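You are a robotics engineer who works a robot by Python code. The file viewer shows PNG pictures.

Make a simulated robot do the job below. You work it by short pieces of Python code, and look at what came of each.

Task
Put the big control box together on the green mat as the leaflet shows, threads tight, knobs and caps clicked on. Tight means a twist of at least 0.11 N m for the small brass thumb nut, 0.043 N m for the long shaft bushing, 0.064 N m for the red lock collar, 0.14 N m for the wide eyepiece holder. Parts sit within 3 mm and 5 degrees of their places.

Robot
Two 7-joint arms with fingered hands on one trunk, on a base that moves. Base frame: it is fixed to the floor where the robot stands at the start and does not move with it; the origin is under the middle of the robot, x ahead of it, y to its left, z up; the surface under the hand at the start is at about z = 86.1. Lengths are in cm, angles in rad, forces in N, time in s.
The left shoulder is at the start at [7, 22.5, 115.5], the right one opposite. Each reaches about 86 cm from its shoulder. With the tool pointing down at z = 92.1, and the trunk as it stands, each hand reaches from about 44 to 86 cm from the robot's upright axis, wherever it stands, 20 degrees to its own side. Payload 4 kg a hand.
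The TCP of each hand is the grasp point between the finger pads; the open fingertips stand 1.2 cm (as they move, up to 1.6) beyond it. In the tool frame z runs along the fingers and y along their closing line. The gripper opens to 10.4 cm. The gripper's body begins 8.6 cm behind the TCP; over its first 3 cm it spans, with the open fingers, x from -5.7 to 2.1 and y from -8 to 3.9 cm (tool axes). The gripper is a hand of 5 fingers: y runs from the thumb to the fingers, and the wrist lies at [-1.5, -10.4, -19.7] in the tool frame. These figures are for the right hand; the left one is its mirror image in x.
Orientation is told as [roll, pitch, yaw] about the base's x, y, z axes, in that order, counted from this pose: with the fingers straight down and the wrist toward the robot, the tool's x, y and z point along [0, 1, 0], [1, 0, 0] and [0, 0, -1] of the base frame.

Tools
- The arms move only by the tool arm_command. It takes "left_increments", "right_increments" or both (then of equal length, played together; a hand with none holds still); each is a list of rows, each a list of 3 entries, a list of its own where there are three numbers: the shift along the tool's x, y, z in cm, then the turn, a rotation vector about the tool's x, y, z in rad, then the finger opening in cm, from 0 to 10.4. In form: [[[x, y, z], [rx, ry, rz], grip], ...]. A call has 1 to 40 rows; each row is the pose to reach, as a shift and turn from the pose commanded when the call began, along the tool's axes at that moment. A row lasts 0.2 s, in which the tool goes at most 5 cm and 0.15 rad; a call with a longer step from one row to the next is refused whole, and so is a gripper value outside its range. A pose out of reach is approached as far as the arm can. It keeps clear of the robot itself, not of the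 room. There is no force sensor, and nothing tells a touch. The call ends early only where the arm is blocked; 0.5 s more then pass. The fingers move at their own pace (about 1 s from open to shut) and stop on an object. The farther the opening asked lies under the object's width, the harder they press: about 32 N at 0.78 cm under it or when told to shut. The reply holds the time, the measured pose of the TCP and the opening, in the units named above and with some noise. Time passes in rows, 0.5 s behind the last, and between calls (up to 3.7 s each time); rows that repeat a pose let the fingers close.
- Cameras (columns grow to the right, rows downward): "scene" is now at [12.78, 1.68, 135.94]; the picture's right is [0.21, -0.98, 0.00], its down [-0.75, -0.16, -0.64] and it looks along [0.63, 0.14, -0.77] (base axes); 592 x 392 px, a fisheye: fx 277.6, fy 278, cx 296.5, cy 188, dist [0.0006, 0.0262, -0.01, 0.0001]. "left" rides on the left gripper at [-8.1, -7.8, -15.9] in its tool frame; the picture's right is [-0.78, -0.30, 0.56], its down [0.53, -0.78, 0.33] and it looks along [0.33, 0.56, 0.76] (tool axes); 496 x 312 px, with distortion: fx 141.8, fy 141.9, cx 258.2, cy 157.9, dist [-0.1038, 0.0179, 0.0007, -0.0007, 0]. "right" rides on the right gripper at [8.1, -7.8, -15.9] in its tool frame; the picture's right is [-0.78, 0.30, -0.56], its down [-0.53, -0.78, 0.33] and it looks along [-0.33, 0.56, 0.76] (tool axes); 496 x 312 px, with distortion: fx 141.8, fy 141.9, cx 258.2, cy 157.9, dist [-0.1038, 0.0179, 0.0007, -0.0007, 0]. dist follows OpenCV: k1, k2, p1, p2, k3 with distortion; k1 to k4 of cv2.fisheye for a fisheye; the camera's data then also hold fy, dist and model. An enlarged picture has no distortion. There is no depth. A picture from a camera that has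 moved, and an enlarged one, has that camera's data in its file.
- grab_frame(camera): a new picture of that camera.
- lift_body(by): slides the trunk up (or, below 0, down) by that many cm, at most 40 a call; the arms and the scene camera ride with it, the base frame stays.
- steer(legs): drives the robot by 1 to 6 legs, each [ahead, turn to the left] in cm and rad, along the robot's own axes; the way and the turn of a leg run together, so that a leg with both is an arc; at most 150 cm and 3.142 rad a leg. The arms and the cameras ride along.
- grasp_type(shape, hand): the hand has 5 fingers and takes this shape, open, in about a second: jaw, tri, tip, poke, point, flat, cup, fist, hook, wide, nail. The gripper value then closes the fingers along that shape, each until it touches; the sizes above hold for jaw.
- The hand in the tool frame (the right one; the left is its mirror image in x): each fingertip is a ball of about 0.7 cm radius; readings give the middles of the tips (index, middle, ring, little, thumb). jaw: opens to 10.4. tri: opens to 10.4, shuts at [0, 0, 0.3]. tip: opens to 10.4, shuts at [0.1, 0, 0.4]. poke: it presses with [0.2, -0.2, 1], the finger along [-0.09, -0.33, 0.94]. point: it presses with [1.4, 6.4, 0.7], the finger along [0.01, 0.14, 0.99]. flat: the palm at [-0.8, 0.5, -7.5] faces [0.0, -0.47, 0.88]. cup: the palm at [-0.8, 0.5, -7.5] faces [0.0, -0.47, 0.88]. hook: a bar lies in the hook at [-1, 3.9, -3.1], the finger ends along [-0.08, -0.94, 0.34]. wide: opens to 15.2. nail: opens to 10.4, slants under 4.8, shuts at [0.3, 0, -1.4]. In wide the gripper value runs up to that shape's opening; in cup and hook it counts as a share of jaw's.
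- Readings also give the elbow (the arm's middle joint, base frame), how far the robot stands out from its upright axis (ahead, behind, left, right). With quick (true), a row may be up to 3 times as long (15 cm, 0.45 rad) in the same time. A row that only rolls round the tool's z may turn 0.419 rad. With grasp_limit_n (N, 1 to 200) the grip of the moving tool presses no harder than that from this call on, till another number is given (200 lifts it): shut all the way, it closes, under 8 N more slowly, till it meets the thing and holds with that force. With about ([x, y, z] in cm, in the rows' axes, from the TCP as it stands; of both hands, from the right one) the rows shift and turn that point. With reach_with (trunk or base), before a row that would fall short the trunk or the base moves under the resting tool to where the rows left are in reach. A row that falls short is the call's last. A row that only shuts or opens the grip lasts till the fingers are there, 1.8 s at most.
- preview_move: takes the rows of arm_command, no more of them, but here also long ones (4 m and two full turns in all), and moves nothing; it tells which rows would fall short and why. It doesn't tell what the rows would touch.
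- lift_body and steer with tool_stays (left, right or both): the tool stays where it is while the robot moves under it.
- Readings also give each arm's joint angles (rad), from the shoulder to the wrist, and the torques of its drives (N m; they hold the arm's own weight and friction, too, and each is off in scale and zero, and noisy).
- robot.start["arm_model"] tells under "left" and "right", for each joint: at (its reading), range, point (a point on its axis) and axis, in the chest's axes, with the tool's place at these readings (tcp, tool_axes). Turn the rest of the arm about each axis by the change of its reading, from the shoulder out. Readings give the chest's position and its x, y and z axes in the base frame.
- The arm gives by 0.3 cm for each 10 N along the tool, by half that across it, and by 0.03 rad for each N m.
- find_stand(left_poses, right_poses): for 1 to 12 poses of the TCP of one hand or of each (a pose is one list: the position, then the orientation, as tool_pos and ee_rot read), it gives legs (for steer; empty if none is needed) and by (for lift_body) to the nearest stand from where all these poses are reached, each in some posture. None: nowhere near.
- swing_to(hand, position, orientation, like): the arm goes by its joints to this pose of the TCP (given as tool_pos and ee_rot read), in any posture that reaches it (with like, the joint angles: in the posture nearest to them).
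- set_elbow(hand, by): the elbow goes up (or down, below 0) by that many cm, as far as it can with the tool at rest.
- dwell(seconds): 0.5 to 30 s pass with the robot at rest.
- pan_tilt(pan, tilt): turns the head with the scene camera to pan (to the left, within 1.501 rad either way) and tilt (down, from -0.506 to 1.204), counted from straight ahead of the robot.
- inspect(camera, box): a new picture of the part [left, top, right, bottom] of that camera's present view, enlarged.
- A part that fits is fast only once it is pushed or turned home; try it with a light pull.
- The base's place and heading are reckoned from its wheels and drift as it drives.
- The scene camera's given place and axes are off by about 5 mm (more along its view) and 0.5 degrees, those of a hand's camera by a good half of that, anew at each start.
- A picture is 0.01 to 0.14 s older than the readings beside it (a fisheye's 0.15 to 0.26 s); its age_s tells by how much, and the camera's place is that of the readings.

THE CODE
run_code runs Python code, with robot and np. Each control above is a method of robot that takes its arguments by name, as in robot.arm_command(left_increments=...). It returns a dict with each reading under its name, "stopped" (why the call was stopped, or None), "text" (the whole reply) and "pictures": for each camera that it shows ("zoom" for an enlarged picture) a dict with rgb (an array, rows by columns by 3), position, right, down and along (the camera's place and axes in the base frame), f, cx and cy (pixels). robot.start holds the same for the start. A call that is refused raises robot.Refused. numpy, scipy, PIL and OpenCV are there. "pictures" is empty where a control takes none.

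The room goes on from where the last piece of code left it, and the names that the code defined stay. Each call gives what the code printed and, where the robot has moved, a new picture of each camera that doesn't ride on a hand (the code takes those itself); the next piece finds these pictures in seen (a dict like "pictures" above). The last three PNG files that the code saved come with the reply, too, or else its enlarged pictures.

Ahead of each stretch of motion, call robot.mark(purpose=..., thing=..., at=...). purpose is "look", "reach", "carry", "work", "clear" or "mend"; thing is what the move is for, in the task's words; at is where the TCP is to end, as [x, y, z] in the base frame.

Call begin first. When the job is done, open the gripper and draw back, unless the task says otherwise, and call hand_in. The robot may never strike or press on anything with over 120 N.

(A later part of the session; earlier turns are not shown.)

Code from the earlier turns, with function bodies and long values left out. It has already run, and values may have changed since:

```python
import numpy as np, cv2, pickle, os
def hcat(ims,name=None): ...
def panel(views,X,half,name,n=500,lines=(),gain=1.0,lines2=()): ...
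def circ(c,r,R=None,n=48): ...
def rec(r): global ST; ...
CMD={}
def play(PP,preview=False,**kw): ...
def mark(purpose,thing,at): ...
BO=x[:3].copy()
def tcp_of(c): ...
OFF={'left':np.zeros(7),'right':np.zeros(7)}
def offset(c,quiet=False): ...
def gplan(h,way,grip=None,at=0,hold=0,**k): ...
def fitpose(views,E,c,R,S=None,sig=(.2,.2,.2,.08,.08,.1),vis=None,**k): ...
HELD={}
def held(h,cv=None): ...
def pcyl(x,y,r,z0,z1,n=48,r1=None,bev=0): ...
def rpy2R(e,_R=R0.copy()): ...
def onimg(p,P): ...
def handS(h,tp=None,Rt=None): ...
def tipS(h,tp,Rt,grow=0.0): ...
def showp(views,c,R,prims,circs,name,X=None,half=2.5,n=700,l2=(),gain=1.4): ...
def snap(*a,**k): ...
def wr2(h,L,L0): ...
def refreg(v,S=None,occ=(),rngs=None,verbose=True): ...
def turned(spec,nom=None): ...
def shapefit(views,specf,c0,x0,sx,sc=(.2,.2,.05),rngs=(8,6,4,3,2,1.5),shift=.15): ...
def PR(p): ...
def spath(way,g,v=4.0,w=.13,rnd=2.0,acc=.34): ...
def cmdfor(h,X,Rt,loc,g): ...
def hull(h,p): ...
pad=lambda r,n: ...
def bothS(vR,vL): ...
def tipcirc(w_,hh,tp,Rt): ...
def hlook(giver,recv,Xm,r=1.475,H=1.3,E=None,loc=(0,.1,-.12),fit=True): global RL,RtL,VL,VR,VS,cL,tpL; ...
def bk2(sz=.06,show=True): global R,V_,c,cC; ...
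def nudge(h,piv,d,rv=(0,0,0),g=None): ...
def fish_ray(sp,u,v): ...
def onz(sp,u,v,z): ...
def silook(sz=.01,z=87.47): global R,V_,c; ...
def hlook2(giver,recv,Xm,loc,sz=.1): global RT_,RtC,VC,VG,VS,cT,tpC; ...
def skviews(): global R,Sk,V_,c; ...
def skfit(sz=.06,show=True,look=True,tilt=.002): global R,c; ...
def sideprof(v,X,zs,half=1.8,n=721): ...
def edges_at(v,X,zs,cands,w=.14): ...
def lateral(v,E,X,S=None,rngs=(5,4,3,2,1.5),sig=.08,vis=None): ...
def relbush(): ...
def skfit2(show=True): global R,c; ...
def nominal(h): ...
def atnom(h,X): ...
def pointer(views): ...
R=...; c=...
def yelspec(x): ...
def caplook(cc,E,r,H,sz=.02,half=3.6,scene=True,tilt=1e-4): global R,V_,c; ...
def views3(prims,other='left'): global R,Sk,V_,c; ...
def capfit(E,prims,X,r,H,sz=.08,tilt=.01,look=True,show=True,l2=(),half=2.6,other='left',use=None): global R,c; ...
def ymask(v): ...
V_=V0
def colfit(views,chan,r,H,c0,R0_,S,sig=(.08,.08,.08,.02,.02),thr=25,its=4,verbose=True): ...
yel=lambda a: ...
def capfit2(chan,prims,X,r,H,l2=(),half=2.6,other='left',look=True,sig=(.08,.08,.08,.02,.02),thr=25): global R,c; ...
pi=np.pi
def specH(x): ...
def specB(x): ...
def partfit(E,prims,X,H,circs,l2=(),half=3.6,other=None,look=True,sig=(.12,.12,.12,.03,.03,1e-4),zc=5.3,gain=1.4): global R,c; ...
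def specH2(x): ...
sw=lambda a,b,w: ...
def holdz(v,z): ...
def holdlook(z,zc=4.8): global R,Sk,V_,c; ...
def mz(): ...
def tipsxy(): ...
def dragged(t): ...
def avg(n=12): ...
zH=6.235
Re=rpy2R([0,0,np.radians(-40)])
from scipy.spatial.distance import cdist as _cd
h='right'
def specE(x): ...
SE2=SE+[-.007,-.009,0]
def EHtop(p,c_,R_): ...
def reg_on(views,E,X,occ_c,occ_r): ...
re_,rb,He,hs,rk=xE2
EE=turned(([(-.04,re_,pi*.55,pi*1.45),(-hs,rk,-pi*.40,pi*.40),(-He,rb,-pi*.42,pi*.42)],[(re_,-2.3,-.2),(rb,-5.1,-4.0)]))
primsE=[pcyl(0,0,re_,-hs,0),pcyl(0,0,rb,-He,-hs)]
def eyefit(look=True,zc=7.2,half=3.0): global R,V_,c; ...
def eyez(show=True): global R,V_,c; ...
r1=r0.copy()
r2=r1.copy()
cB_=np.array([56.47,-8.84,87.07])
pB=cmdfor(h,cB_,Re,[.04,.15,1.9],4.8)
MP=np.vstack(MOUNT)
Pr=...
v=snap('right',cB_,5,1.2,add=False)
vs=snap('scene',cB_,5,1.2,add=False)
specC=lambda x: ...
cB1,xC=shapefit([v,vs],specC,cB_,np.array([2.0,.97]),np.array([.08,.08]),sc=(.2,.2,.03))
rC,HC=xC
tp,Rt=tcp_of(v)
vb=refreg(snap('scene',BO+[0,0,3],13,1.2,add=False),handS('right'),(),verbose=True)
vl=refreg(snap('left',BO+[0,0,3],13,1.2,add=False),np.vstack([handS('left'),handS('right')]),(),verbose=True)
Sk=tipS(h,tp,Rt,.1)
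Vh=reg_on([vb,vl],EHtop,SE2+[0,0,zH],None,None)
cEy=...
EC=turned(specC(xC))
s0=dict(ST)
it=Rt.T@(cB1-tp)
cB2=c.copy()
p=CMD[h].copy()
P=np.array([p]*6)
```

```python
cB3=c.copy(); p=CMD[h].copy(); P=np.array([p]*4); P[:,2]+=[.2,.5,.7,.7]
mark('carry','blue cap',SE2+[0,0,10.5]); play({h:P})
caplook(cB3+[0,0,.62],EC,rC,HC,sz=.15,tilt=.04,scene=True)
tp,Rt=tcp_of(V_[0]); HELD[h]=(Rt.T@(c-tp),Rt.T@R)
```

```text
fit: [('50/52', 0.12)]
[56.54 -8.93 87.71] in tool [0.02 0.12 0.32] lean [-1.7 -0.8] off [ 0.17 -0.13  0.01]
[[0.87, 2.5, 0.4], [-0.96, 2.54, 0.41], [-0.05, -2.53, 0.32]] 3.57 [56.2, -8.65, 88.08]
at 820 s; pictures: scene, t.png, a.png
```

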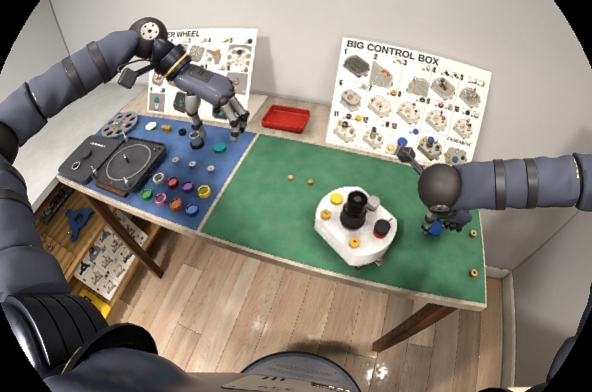

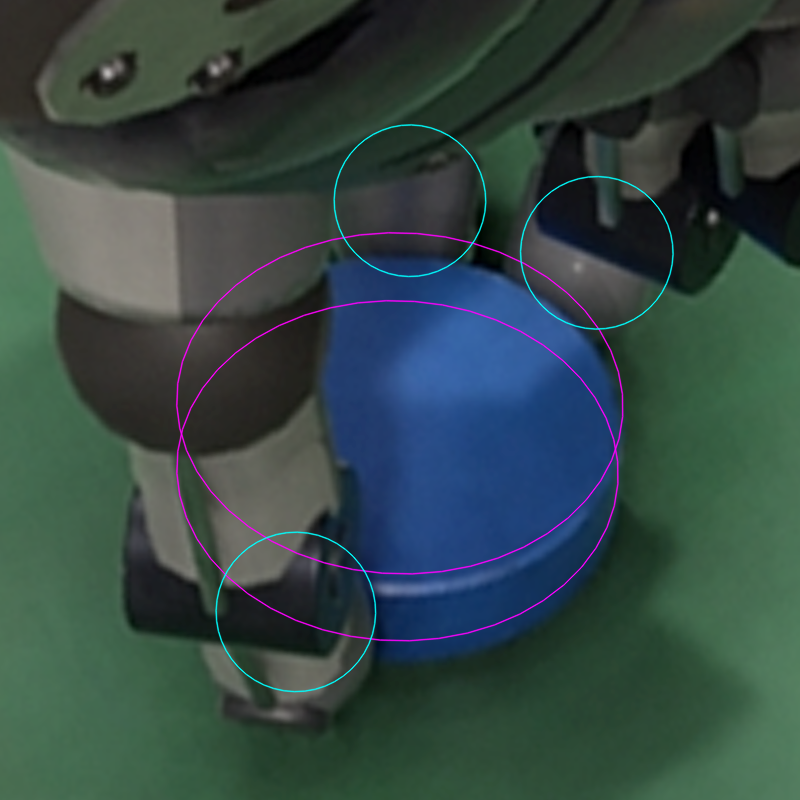

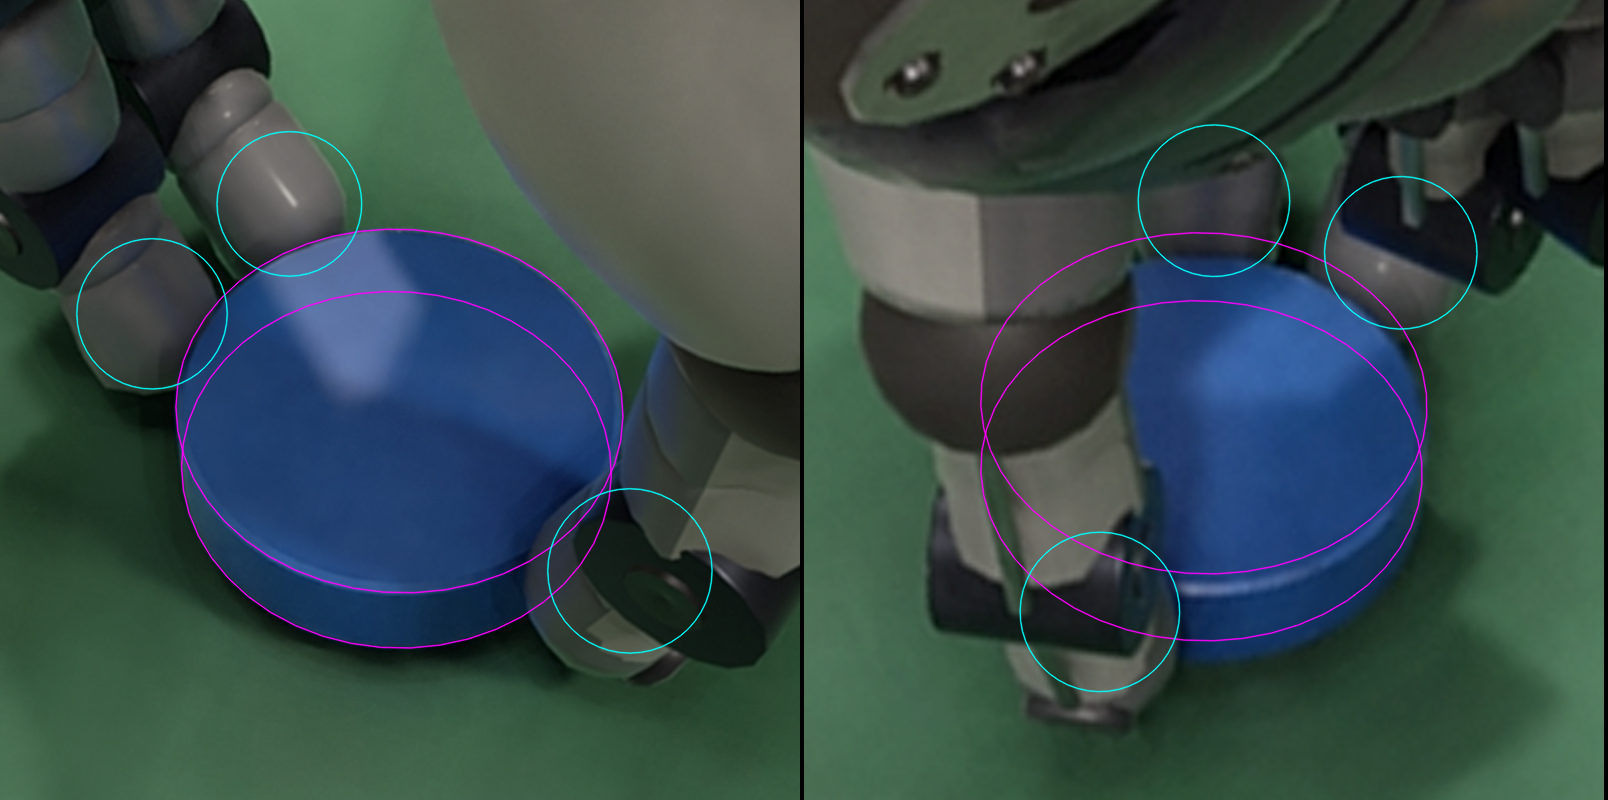

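```python
XE=SE2+[.005,-.008,0]; zE=9.565; HELD[h]=(HELD[h][0],Re.T@np.eye(3)); locC=HELD[h][0].copy(); p0=CMD[h].copy(); OFF[h][:3]=[.12,-.22,-.03]
pe=cmdfor(h,XE+[0,0,zE+.6+HC],Re,locC,p0[6])
way=[PR(p0),(np.r_[p0[0]-.6,p0[1]+1,94.5],Re),(np.array([51.5,-.6,102.2]),Re),(pe[:3]+[.8,-1.3,1.4],Re),(pe[:3]+[0,0,.6],Re),PR(pe)]
P=spath(way,p0[6],v=2.2,rnd=1.5); P=np.vstack([P,P[-1:],P[-1:]]); print(P[:,:3].round(1).tolist())
print([round(float(_cd(hull(h,p),MP).min()),1) for p in P]); print(play({h:P},preview=True))
mark('carry','blue cap',pe[:3]); play({h:P}); s0=dict(ST); print(tipsxy().tolist())
primsC=[pcyl(0,0,rC,-HC,0)]
blu=lambda a:np.clip(a[...,2]-a[...,0]-.0*a[...,1],0,255)*np.clip((a[...,2]-a[...,1])/12,0,1)
def EEside(p,c_,R_):
    return turned(([(-hs,rk,-pi*.3,pi*.3)],[(re_,-2.3,-.9)]))(p,c_,R_)
def bluefit(look=True,half=3.0,sig=(.1,.1,.1,.02,.02)):
    global c,R,V_
    if look:
        views3(primsC,'left'); V_=reg_on(V_,EHtop,SE2+[0,0,zH],None,None)
    c,R=held(h,V_[0]); pr=c-XE
    c,R=colfit(V_,blu,rC,HC,c,R,Sk,sig,20); tp,Rt=tcp_of(V_[0])
    print('pred',pr.round(2),'top',(c-XE).round(3),'bottom',(c-HC*R[:,2]-XE-[0,0,zE]).round(3),'lean',np.degrees(R[:2,2]).round(1),'in tool',(Rt.T@(c-tp)).round(2),'off',OFF[h][:3].round(2))
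    showp(V_,c,R,primsC,[(0,rC)],'a.png',XE+[0,0,zE],half,n=640,gain=1.3,l2=[circ(XE+[0,0,zE],re_),circ(XE+[0,0,zE-1.5],re_)])
bluefit()
```

```text
[[56.2, -8.6, 88.7], [56.1, -8.4, 90.1], [55.9, -8.1, 92.2], [55.6, -7.6, 94.2], [54.9, -6.5, 95.8], [54.2, -5.2, 97.3], [53.4, -3.8, 98.7], [52.6, -2.5, 100.2], [51.8, -1.1, 101.5], [50.9, 0.5, 102.3], [49.8, 2.3, 102.5], [48.7, 4.1, 102.7], [47.6, 5.9, 102.8], [46.6, 7.7, 102.7], [46.0, 8.7, 102.2], [45.9, 8.9, 101.6], [45.9, 8.9, 101.6], [45.9, 8.9, 101.6]]
[5.6, 5.0, 4.7, 5.0, 5.3, 5.5, 4.7, 4.7, 5.5, 5.0, 3.2, 1.9, 2.1, 1.8, 1.6, 1.0, 1.0, 1.0]
every row is in reach
right fingertips at the last pose, as now bent (base frame): [[48.3, 7.9, 101.2], [47.2, 6.6, 101.2], [43.8, 7.4, 107.6], [43.0, 6.6, 108.2], [43.9, 10.5, 101.3]]
[[0.89, 2.56, 0.39], [-0.96, 2.54, 0.41], [-0.05, -2.53, 0.32]]
   right [0.006 0.02  0.   ]   scene [ 0.002 -0.01   0.   ]   left [ 0.011 -0.009 -0.   ]
  colour fit [58, 49, 42] rms 0.021
pred [-0.11  0.07 11.15] top [-0.112  0.125 11.109] bottom [-0.125  0.105  0.592] lean [0.8 1.2] in tool [0.06 0.08 0.36] off [ 0.02 -0.13  0.01]
at 824 s; pictures: scene, a.png
```

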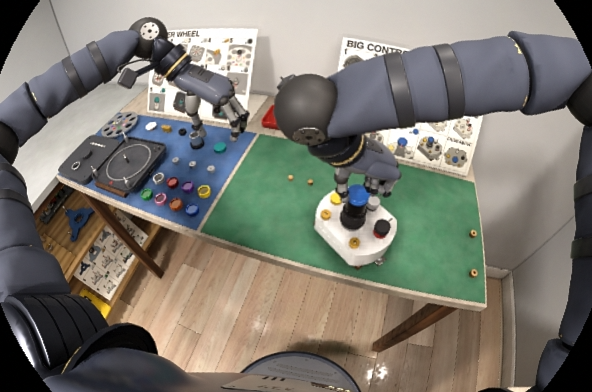

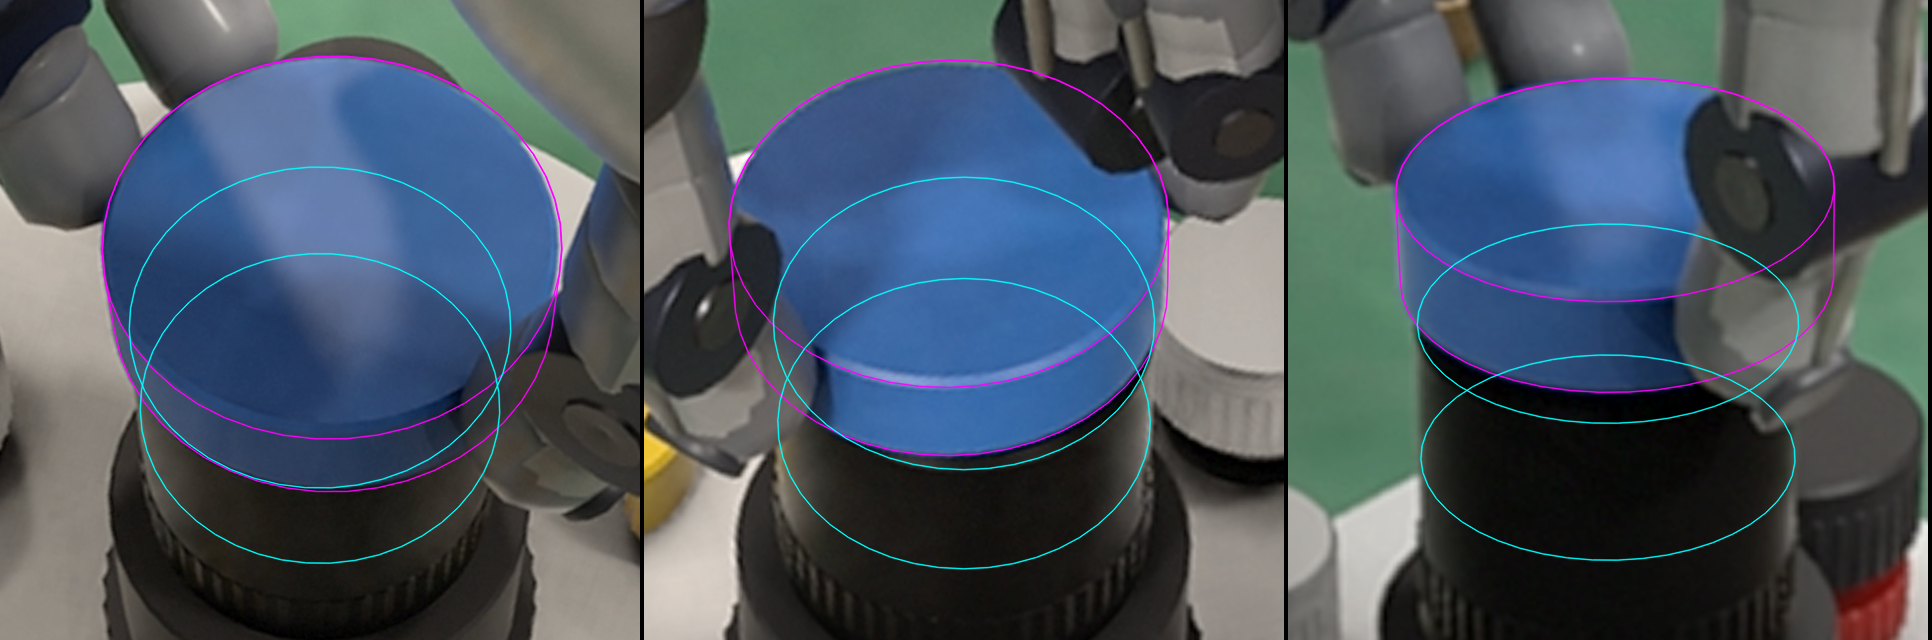

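```python
p=nudge(h,c-HC*R[:,2],[.11,-.09,-.45],(.8,-.5,0)); mark('carry','blue cap',p[:3]); a0=CMD[h].copy()
play({h:np.array([a0+(p-a0)*f for f in (.5,1,1,1)])}); s0=dict(ST)
bluefit()
```

```text
right [0.006 0.023 0.   ]   scene [ 0.004 -0.012  0.   ]   left [ 0.014 -0.001  0.   ]
  colour fit [59, 51, 40] rms 0.019
pred [ 0.04 -0.05 10.78] top [ 0.019  0.013 10.771] bottom [0.036 0.024 0.254] lean [-1.  -0.7] in tool [0.06 0.06 0.33] off [ 0.06 -0.14  0.09]
at 825 s; pictures: scene, a.png
```

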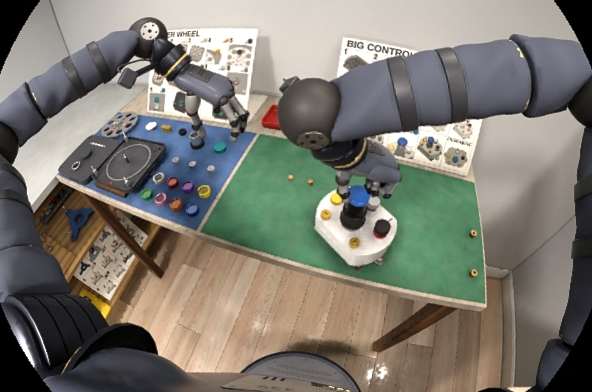

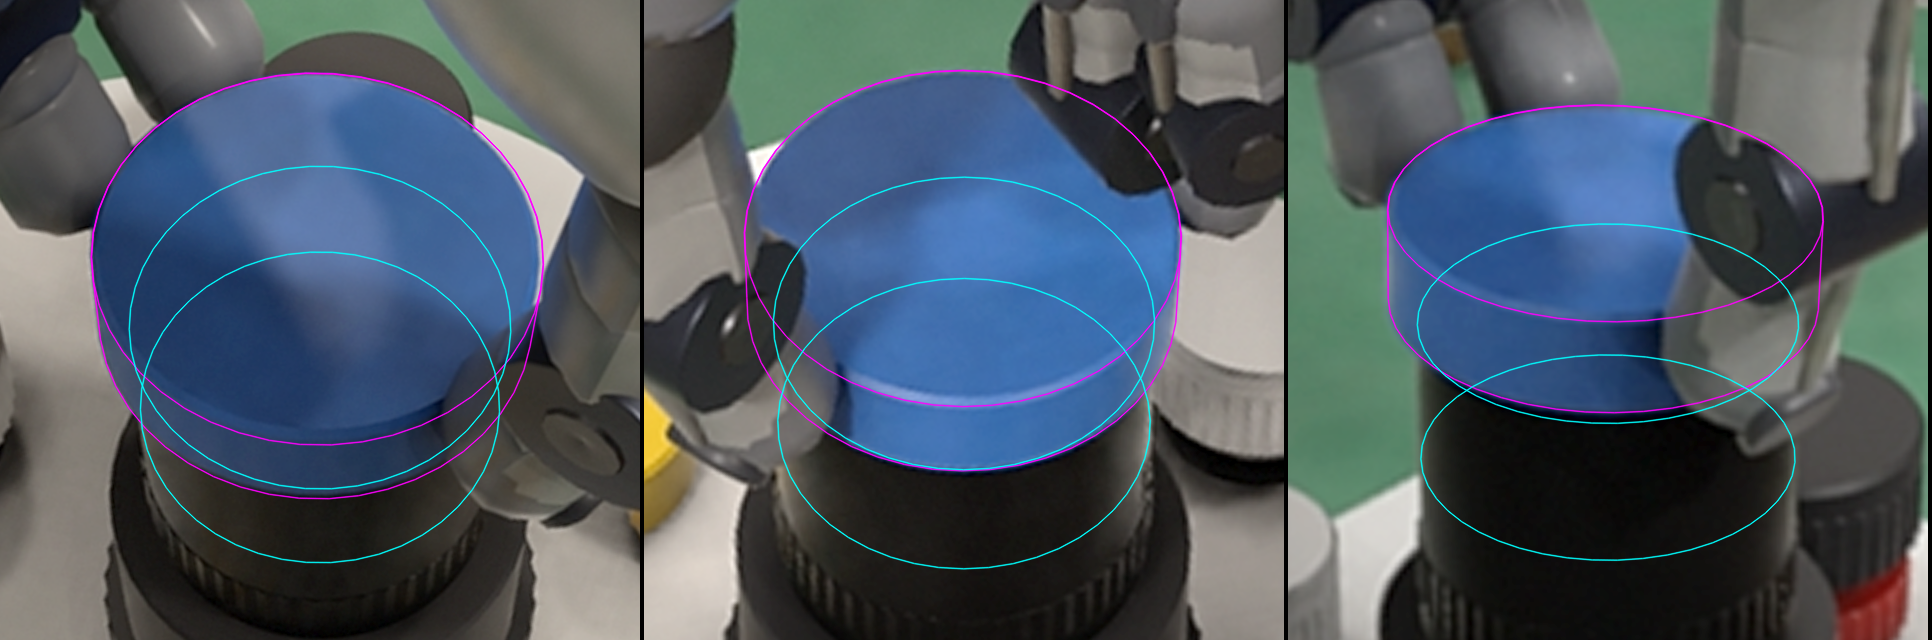

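```python
p=nudge(h,c-HC*R[:,2],[-.01,-.04,-.19]); mark('carry','blue cap',p[:3])
play({h:np.array([p,p,p])}); wr2(h,ST,s0)
bluefit()
```

```text
F tool [ 0.1 -0.1  0.7] Mz -0.022 +- 0.064 res [-1.   0.2  0.5  0.6 -0.3  0.1  0.2]
   right [0.008 0.018 0.   ]   scene [ 0.004 -0.01   0.   ]   left [ 0.014 -0.006 -0.   ]
  colour fit [61, 52, 41] rms 0.017
pred [-0.01 -0.15 10.55] top [-0.004 -0.098 10.58 ] bottom [-0.    -0.083  0.063] lean [-0.2 -0.9] in tool [0.06 0.09 0.29] off [ 0.03 -0.21  0.04]
at 825 s; pictures: scene, a.png
```

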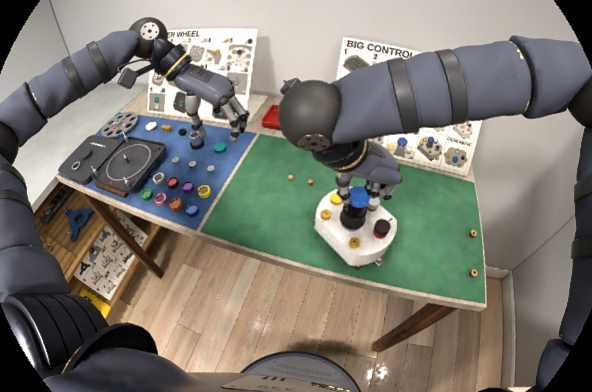

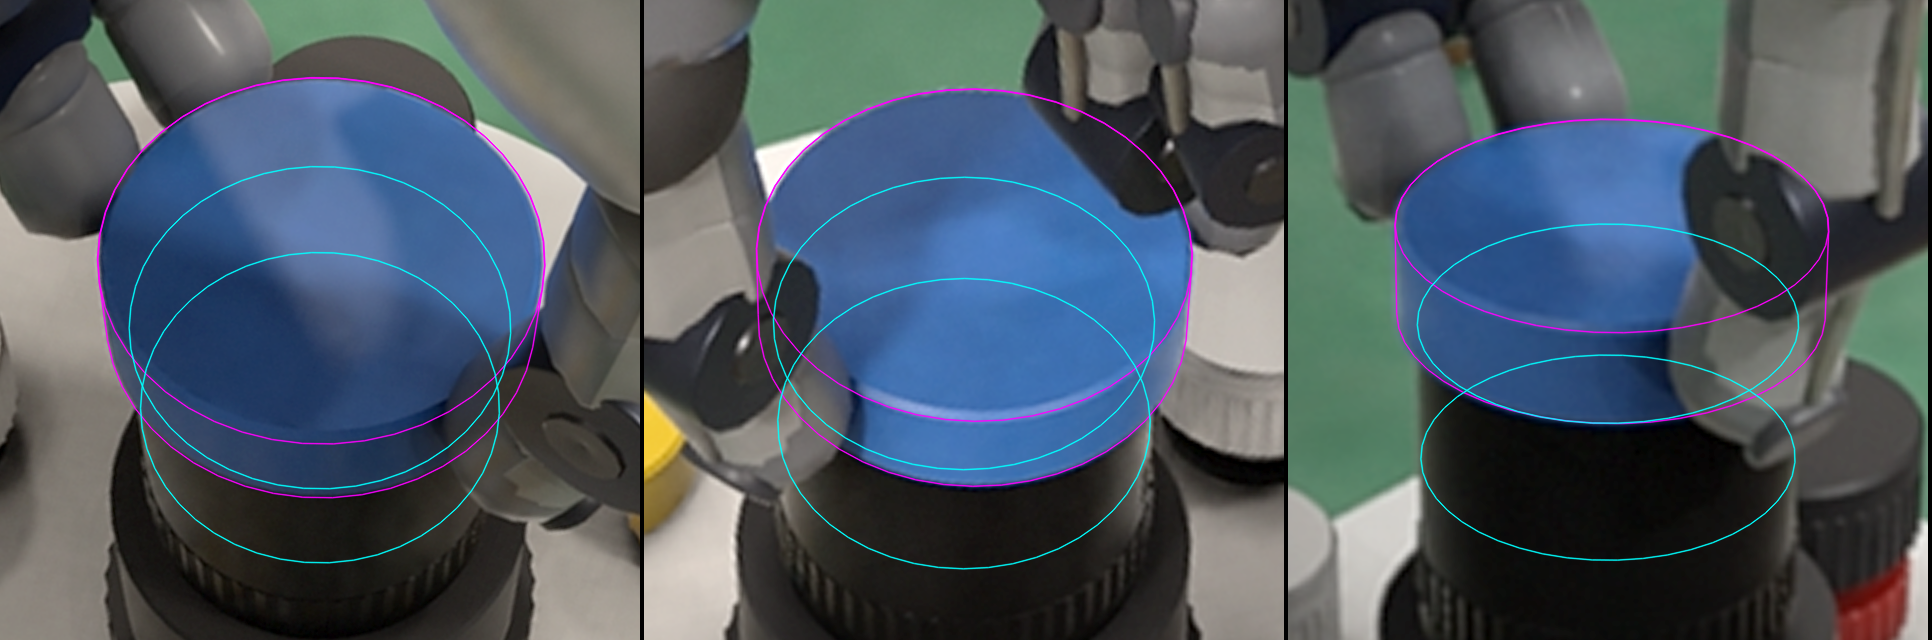

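```python
p=nudge(h,c-HC*R[:,2],[0,.055,-.04]); mark('carry','blue cap',p[:3])
play({h:np.array([p,p,p])}); wr2(h,ST,s0)
bluefit()
```

```text
F tool [ 0.1 -0.1  0.2] Mz -0.007 +- 0.064 res [-1.   0.2  0.5  0.9 -0.4  0.1  0.2]
   right [0.009 0.017 0.   ]   scene [ 0.005 -0.009  0.   ]   left [ 0.01  -0.011 -0.   ]
  colour fit [60, 53, 41] rms 0.019
pred [-0.01 -0.15 10.56] top [-0.02  -0.085 10.593] bottom [-0.019 -0.072  0.076] lean [-0.1 -0.8] in tool [0.07 0.07 0.28] off [ 0.02 -0.26  0.09]
at 826 s; pictures: scene, a.png
```

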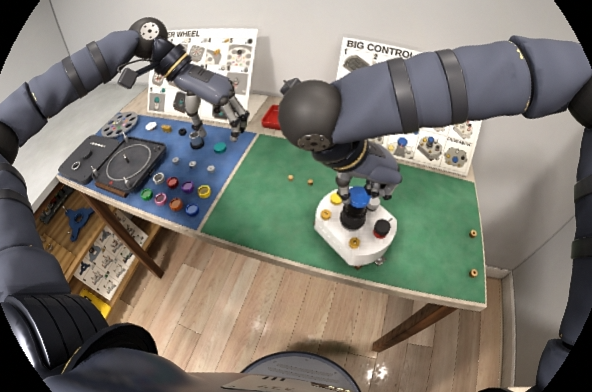

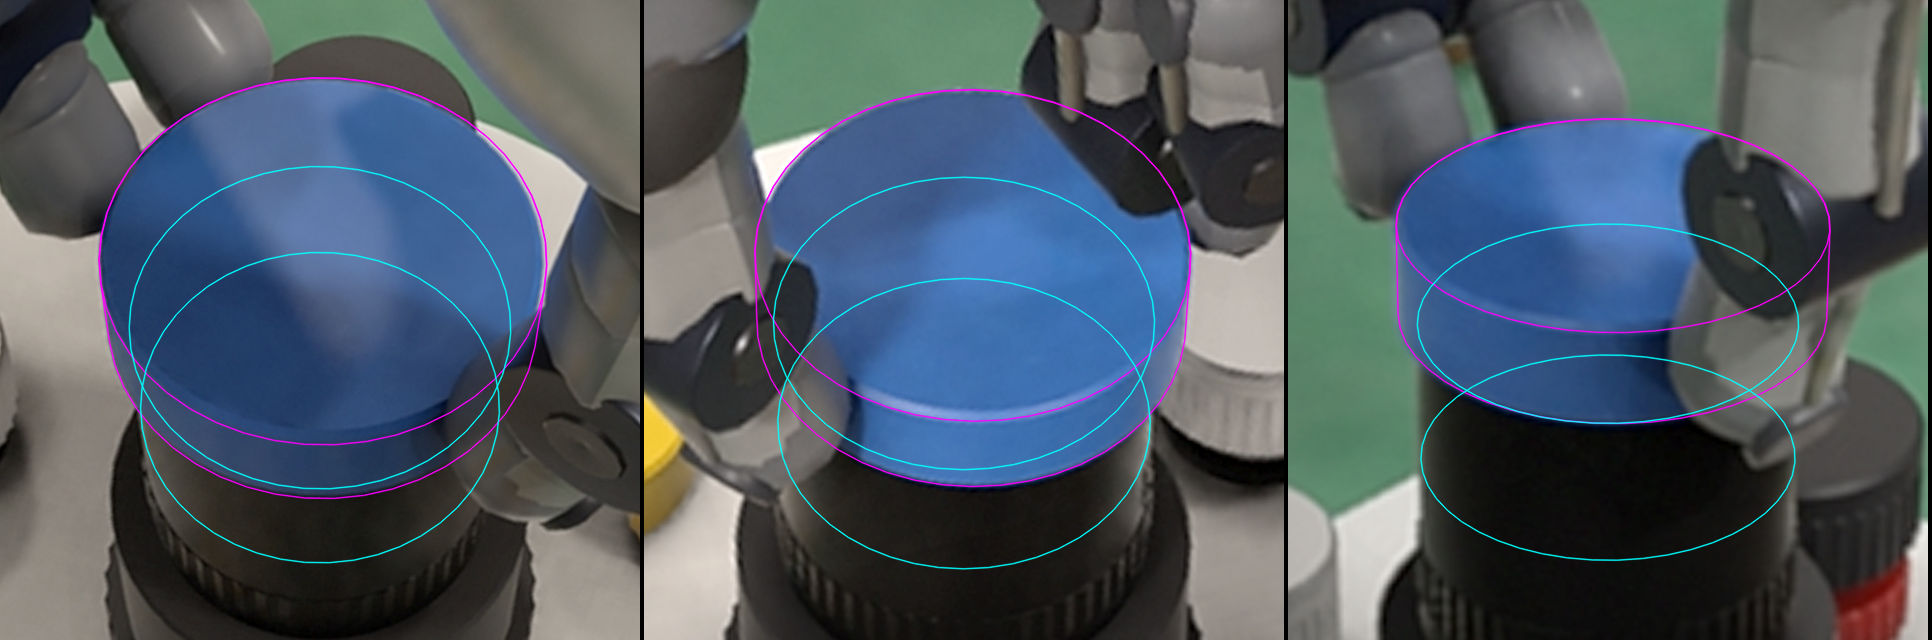

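```python
p=nudge(h,c-HC*R[:,2],[.015,.045,-.04]); mark('carry','blue cap',p[:3])
play({h:np.array([p,p,p])}); wr2(h,ST,s0)
bluefit()
```

```text
F tool [ 0.3 -0.1  0.2] Mz -0.019 +- 0.063 res [-0.6  0.5  0.3  0.6 -0.2  0.   0.1]
   right [0.012 0.012 0.   ]   scene [ 0.006 -0.008  0.   ]   left [ 0.011 -0.007 -0.   ]
  colour fit [61, 51, 42] rms 0.017
pred [-0.04 -0.03 10.44] top [-0.033 -0.004 10.434] bottom [-0.016  0.008 -0.083] lean [-1.  -0.7] in tool [0.04 0.11 0.33] off [-0.01 -0.19  0.02]
at 827 s; pictures: scene, a.png
```

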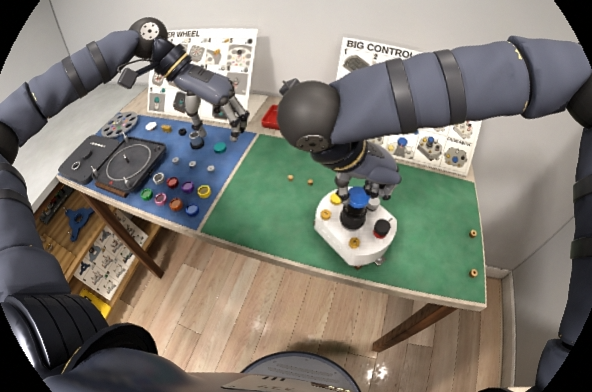

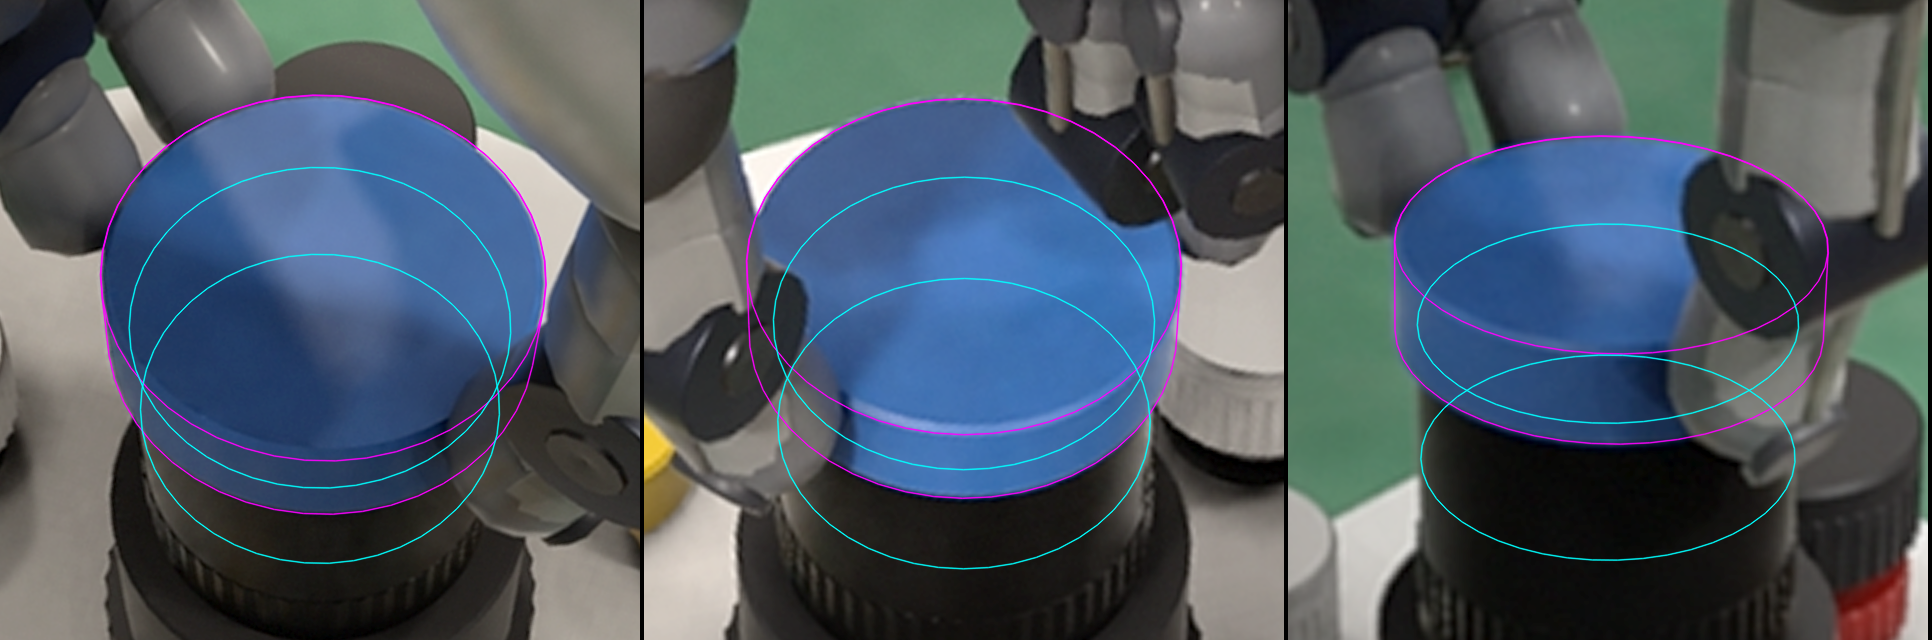

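```python
p=nudge(h,c-HC*R[:,2],[.02,0,-.36]); mark('carry','blue cap',p[:3]); a0=CMD[h].copy()
play({h:np.array([a0+(p-a0)*f for f in (.5,1,1,1)])}); wr2(h,ST,s0)
bluefit(); print(tipsxy().tolist())
```

```text
F tool [ 0.7 -0.2  0.5] Mz -0.044 +- 0.063 res [-0.6  1.   0.5  1.7 -0.5 -0.   0.3]
   right [0.005 0.023 0.   ]   scene [ 0.004 -0.011  0.   ]   left [ 0.015  0.001 -0.   ]
  colour fit [61, 53, 42] rms 0.018
pred [ 0.   -0.01 10.12] top [-0.02   0.025 10.109] bottom [-0.021  0.019 -0.408] lean [0.1 0.3] in tool [0.04 0.08 0.33] off [ 0.   -0.17  0.05]
[[0.89, 2.56, 0.39], [-0.96, 2.54, 0.41], [-0.05, -2.53, 0.32]]
at 828 s; pictures: scene, a.png
```

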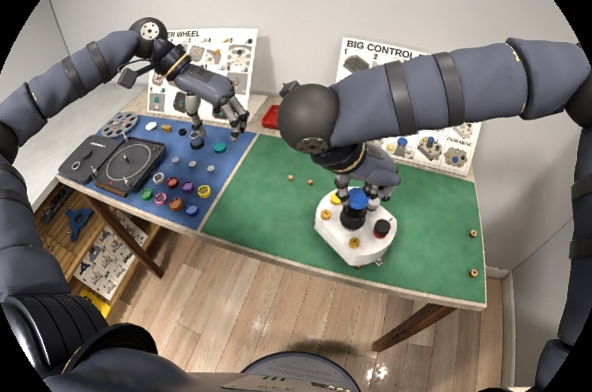

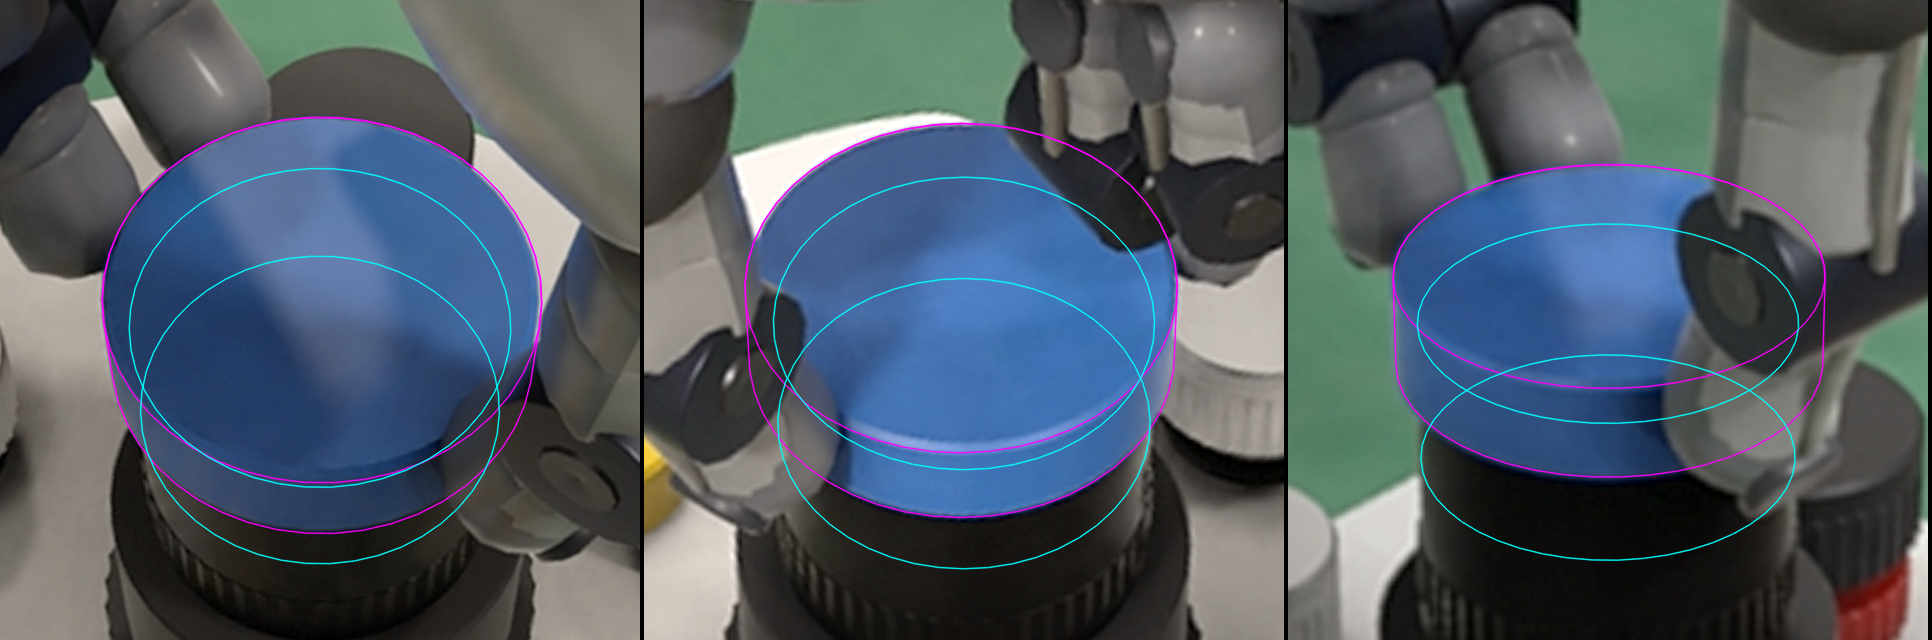

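```python
p=nudge(h,c,[.01,-.01,-.27]); mark('work','blue cap',p[:3]); a0=CMD[h].copy()
play({h:np.array([a0+(p-a0)*f for f in (.5,1,1,1)])}); wr2(h,ST,s0)
bluefit(); print(tipsxy().tolist())
```

```text
F tool [ 0.6 -0.7  0.3] Mz -0.002 +- 0.063 res [-0.6  0.2  0.3  0.8 -0.3  0.1  0.2]
   right [0.016 0.024 0.   ]   scene [ 0.002 -0.009  0.   ]   left [ 0.013 -0.008 -0.   ]
  colour fit [61, 51, 39] rms 0.020
pred [ 0.03 -0.02  9.84] top [-0.003  0.033  9.897] bottom [-0.015  0.025 -0.62 ] lean [0.8 0.5] in tool [0.05 0.06 0.26] off [ 0.03 -0.17  0.04]
[[0.84, 2.39, 0.36], [-0.96, 2.54, 0.41], [-0.05, -2.53, 0.32]]
at 829 s; pictures: scene, a.png
```

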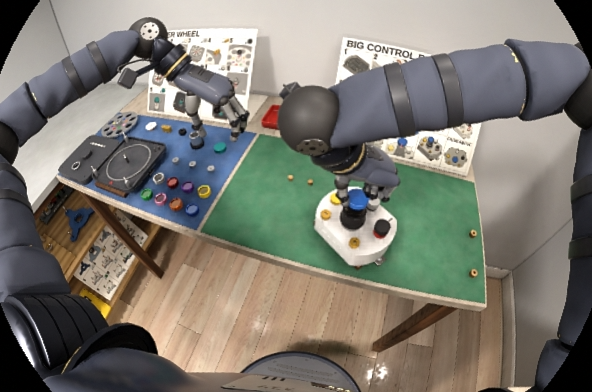

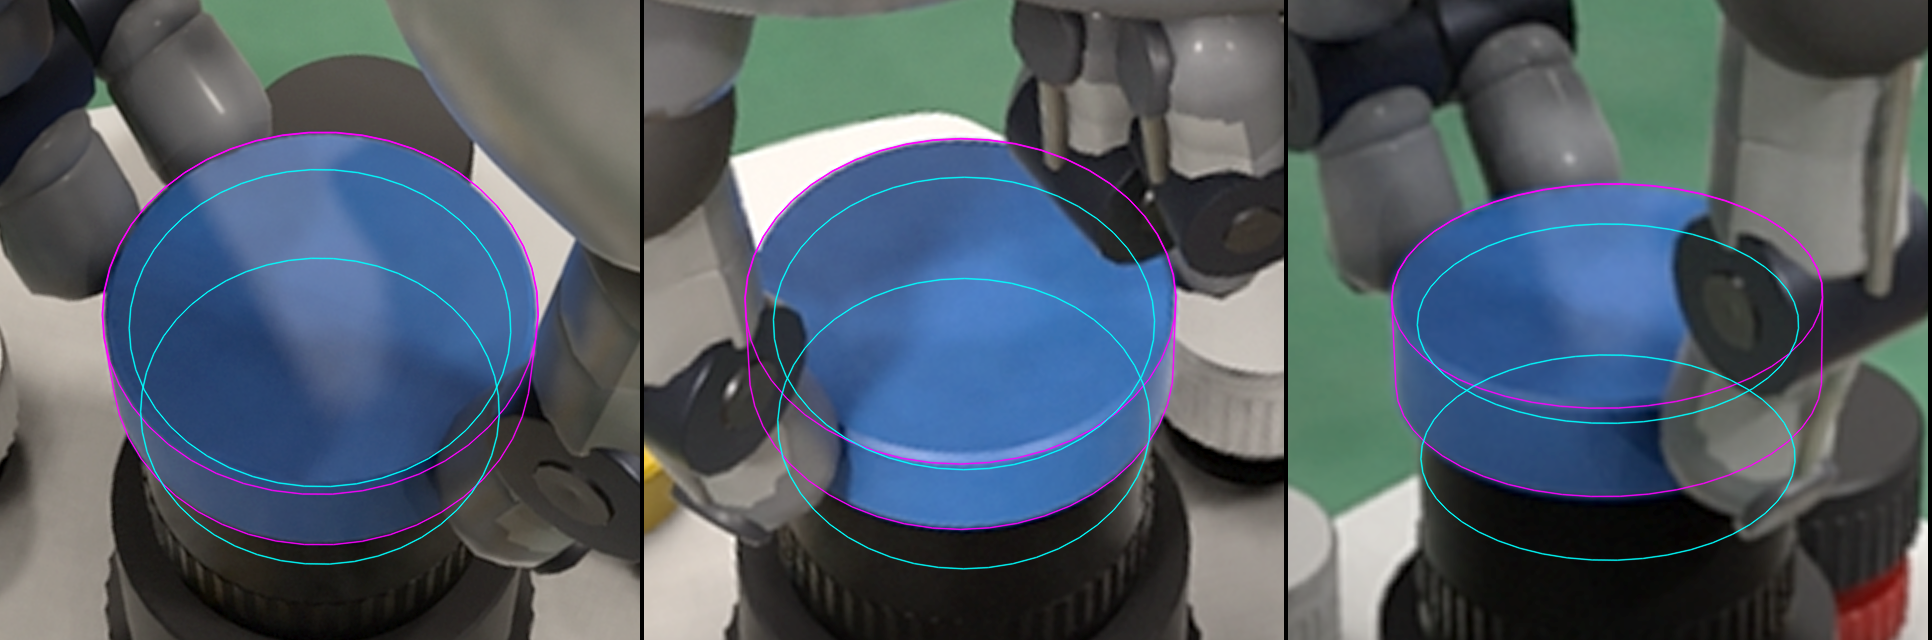

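```python
p=nudge(h,c,[0,0,-.33]); mark('work','blue cap',p[:3]); a0=CMD[h].copy()
play({h:np.array([a0+(p-a0)*f for f in (.5,1,1,1)])}); wr2(h,ST,s0)
def bluez(z):
    global c,R,V_
    views3(primsC,'left'); V_=reg_on(V_,EHtop,SE2+[0,0,zH],None,None); tp,Rt=tcp_of(V_[0])
    c,R=colfit(V_,blu,rC,HC,XE+[0,0,z],np.eye(3),Sk,(.05,.05,.12,.02,.02),20); HELD[h]=(Rt.T@(c-tp),Rt.T@R)
    print('top',(c-XE).round(3),'over eyepiece %.3f'%(c[2]-XE[2]-zE),'lean',np.degrees(R[:2,2]).round(1),'in tool',(Rt.T@(c-tp)).round(2),'off',OFF[h][:3].round(2),tipsxy().tolist(),ST[h+'_finger_gap'])
    showp(V_,c,R,primsC,[(0,rC)],'a.png',XE+[0,0,zE-1],3.6,n=640,gain=1.6,l2=[circ(XE+[0,0,zE-hs],rk)])
bluez(9.85)
```

```text
F tool [ 0.7 -0.3  4.1] Mz -0.028 +- 0.064 res [-0.5  0.8  0.3  0.7 -0.2 -0.   0.1]
   right [0.017 0.021 0.   ]   scene [ 0.004 -0.011  0.   ]   left [ 0.01  -0.004 -0.   ]
  colour fit [61, 52, 39] rms 0.019
top [-0.007  0.03   9.874] over eyepiece 0.309 lean [0.7 0.5] in tool [0.04 0.05 0.08] off [ 0.03 -0.17  0.17] [[0.84, 2.39, 0.36], [-0.89, 2.47, 0.33], [-0.05, -2.53, 0.32]] 3.51
at 830 s; pictures: scene, a.png
```

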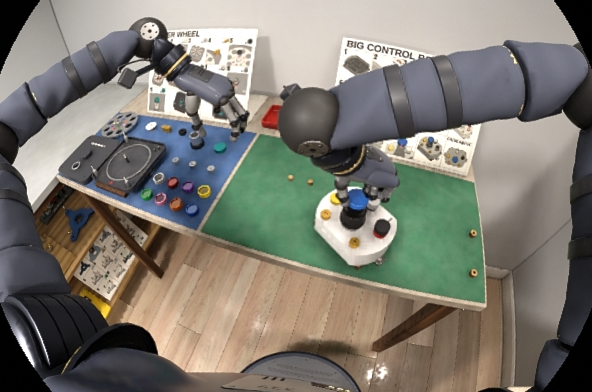

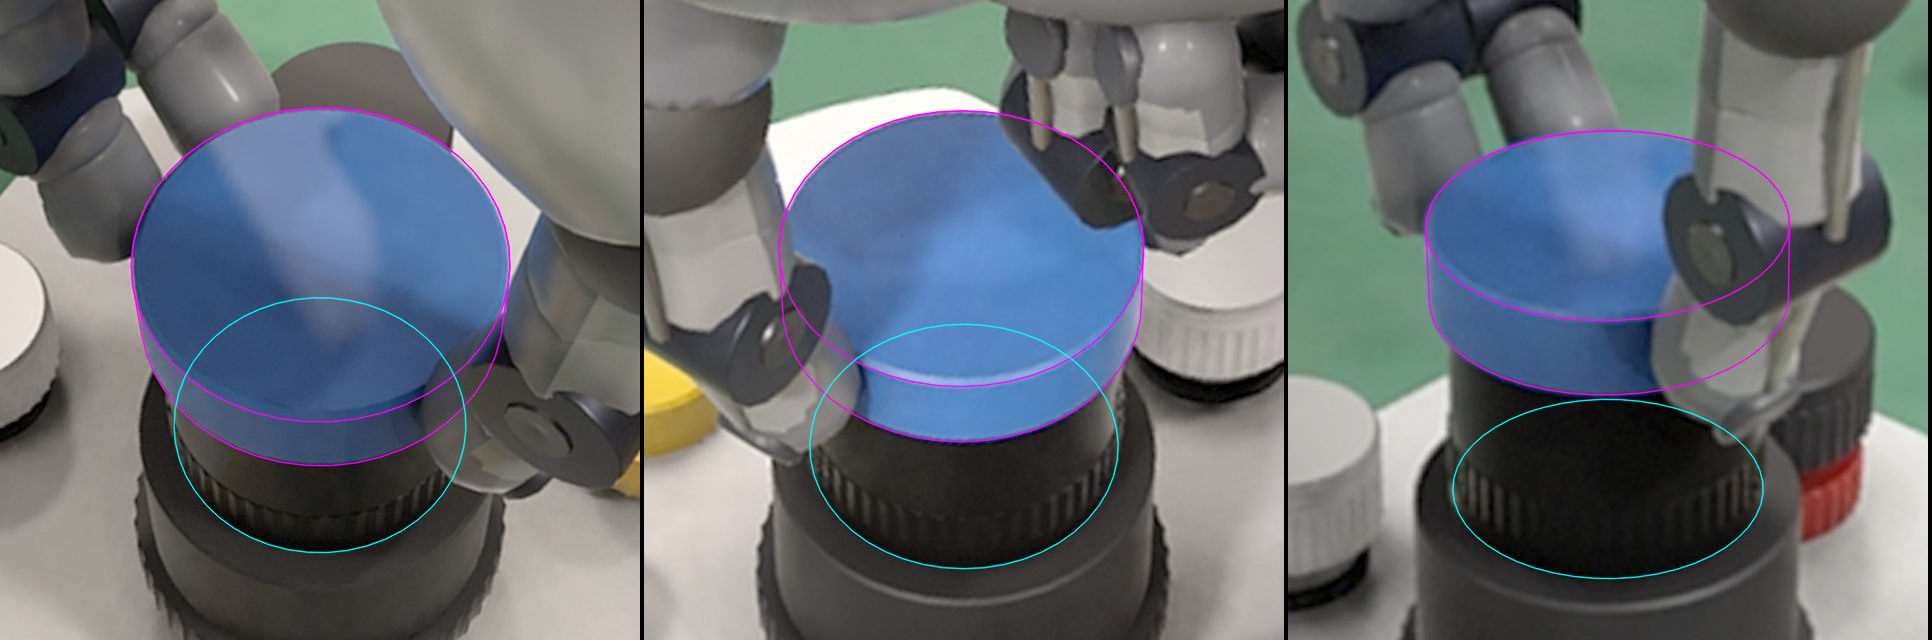

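```python
p=nudge(h,c,[0,0,-.1]); q=nudge(h,c,[0,0,-.2]); p[6]=q[6]=2.8; mark('work','blue cap',q[:3])
play({h:np.array([p,p,q,q,q])},grasp_limit_n=13); wr2(h,ST,s0); bluez(9.8)
```

```text
F tool [ 0.8 -0.2  5.6] Mz 0.036 +- 0.064 res [-0.7 -0.3  0.3  0.8 -0.4  0.2  0.2]
   right [0.02  0.019 0.   ]   scene [ 0.002 -0.009  0.   ]   left [ 0.011 -0.006 -0.   ]
  colour fit [57, 50, 39] rms 0.019
top [-0.009  0.034  9.87 ] over eyepiece 0.305 lean [0.5 0.6] in tool [ 0.05  0.06 -0.  ] off [ 0.02 -0.17  0.28] [[0.9, 2.27, 0.47], [-0.88, 2.4, 0.33], [0.03, -2.37, 0.29]] 3.31
at 831 s; pictures: scene, a.png
```

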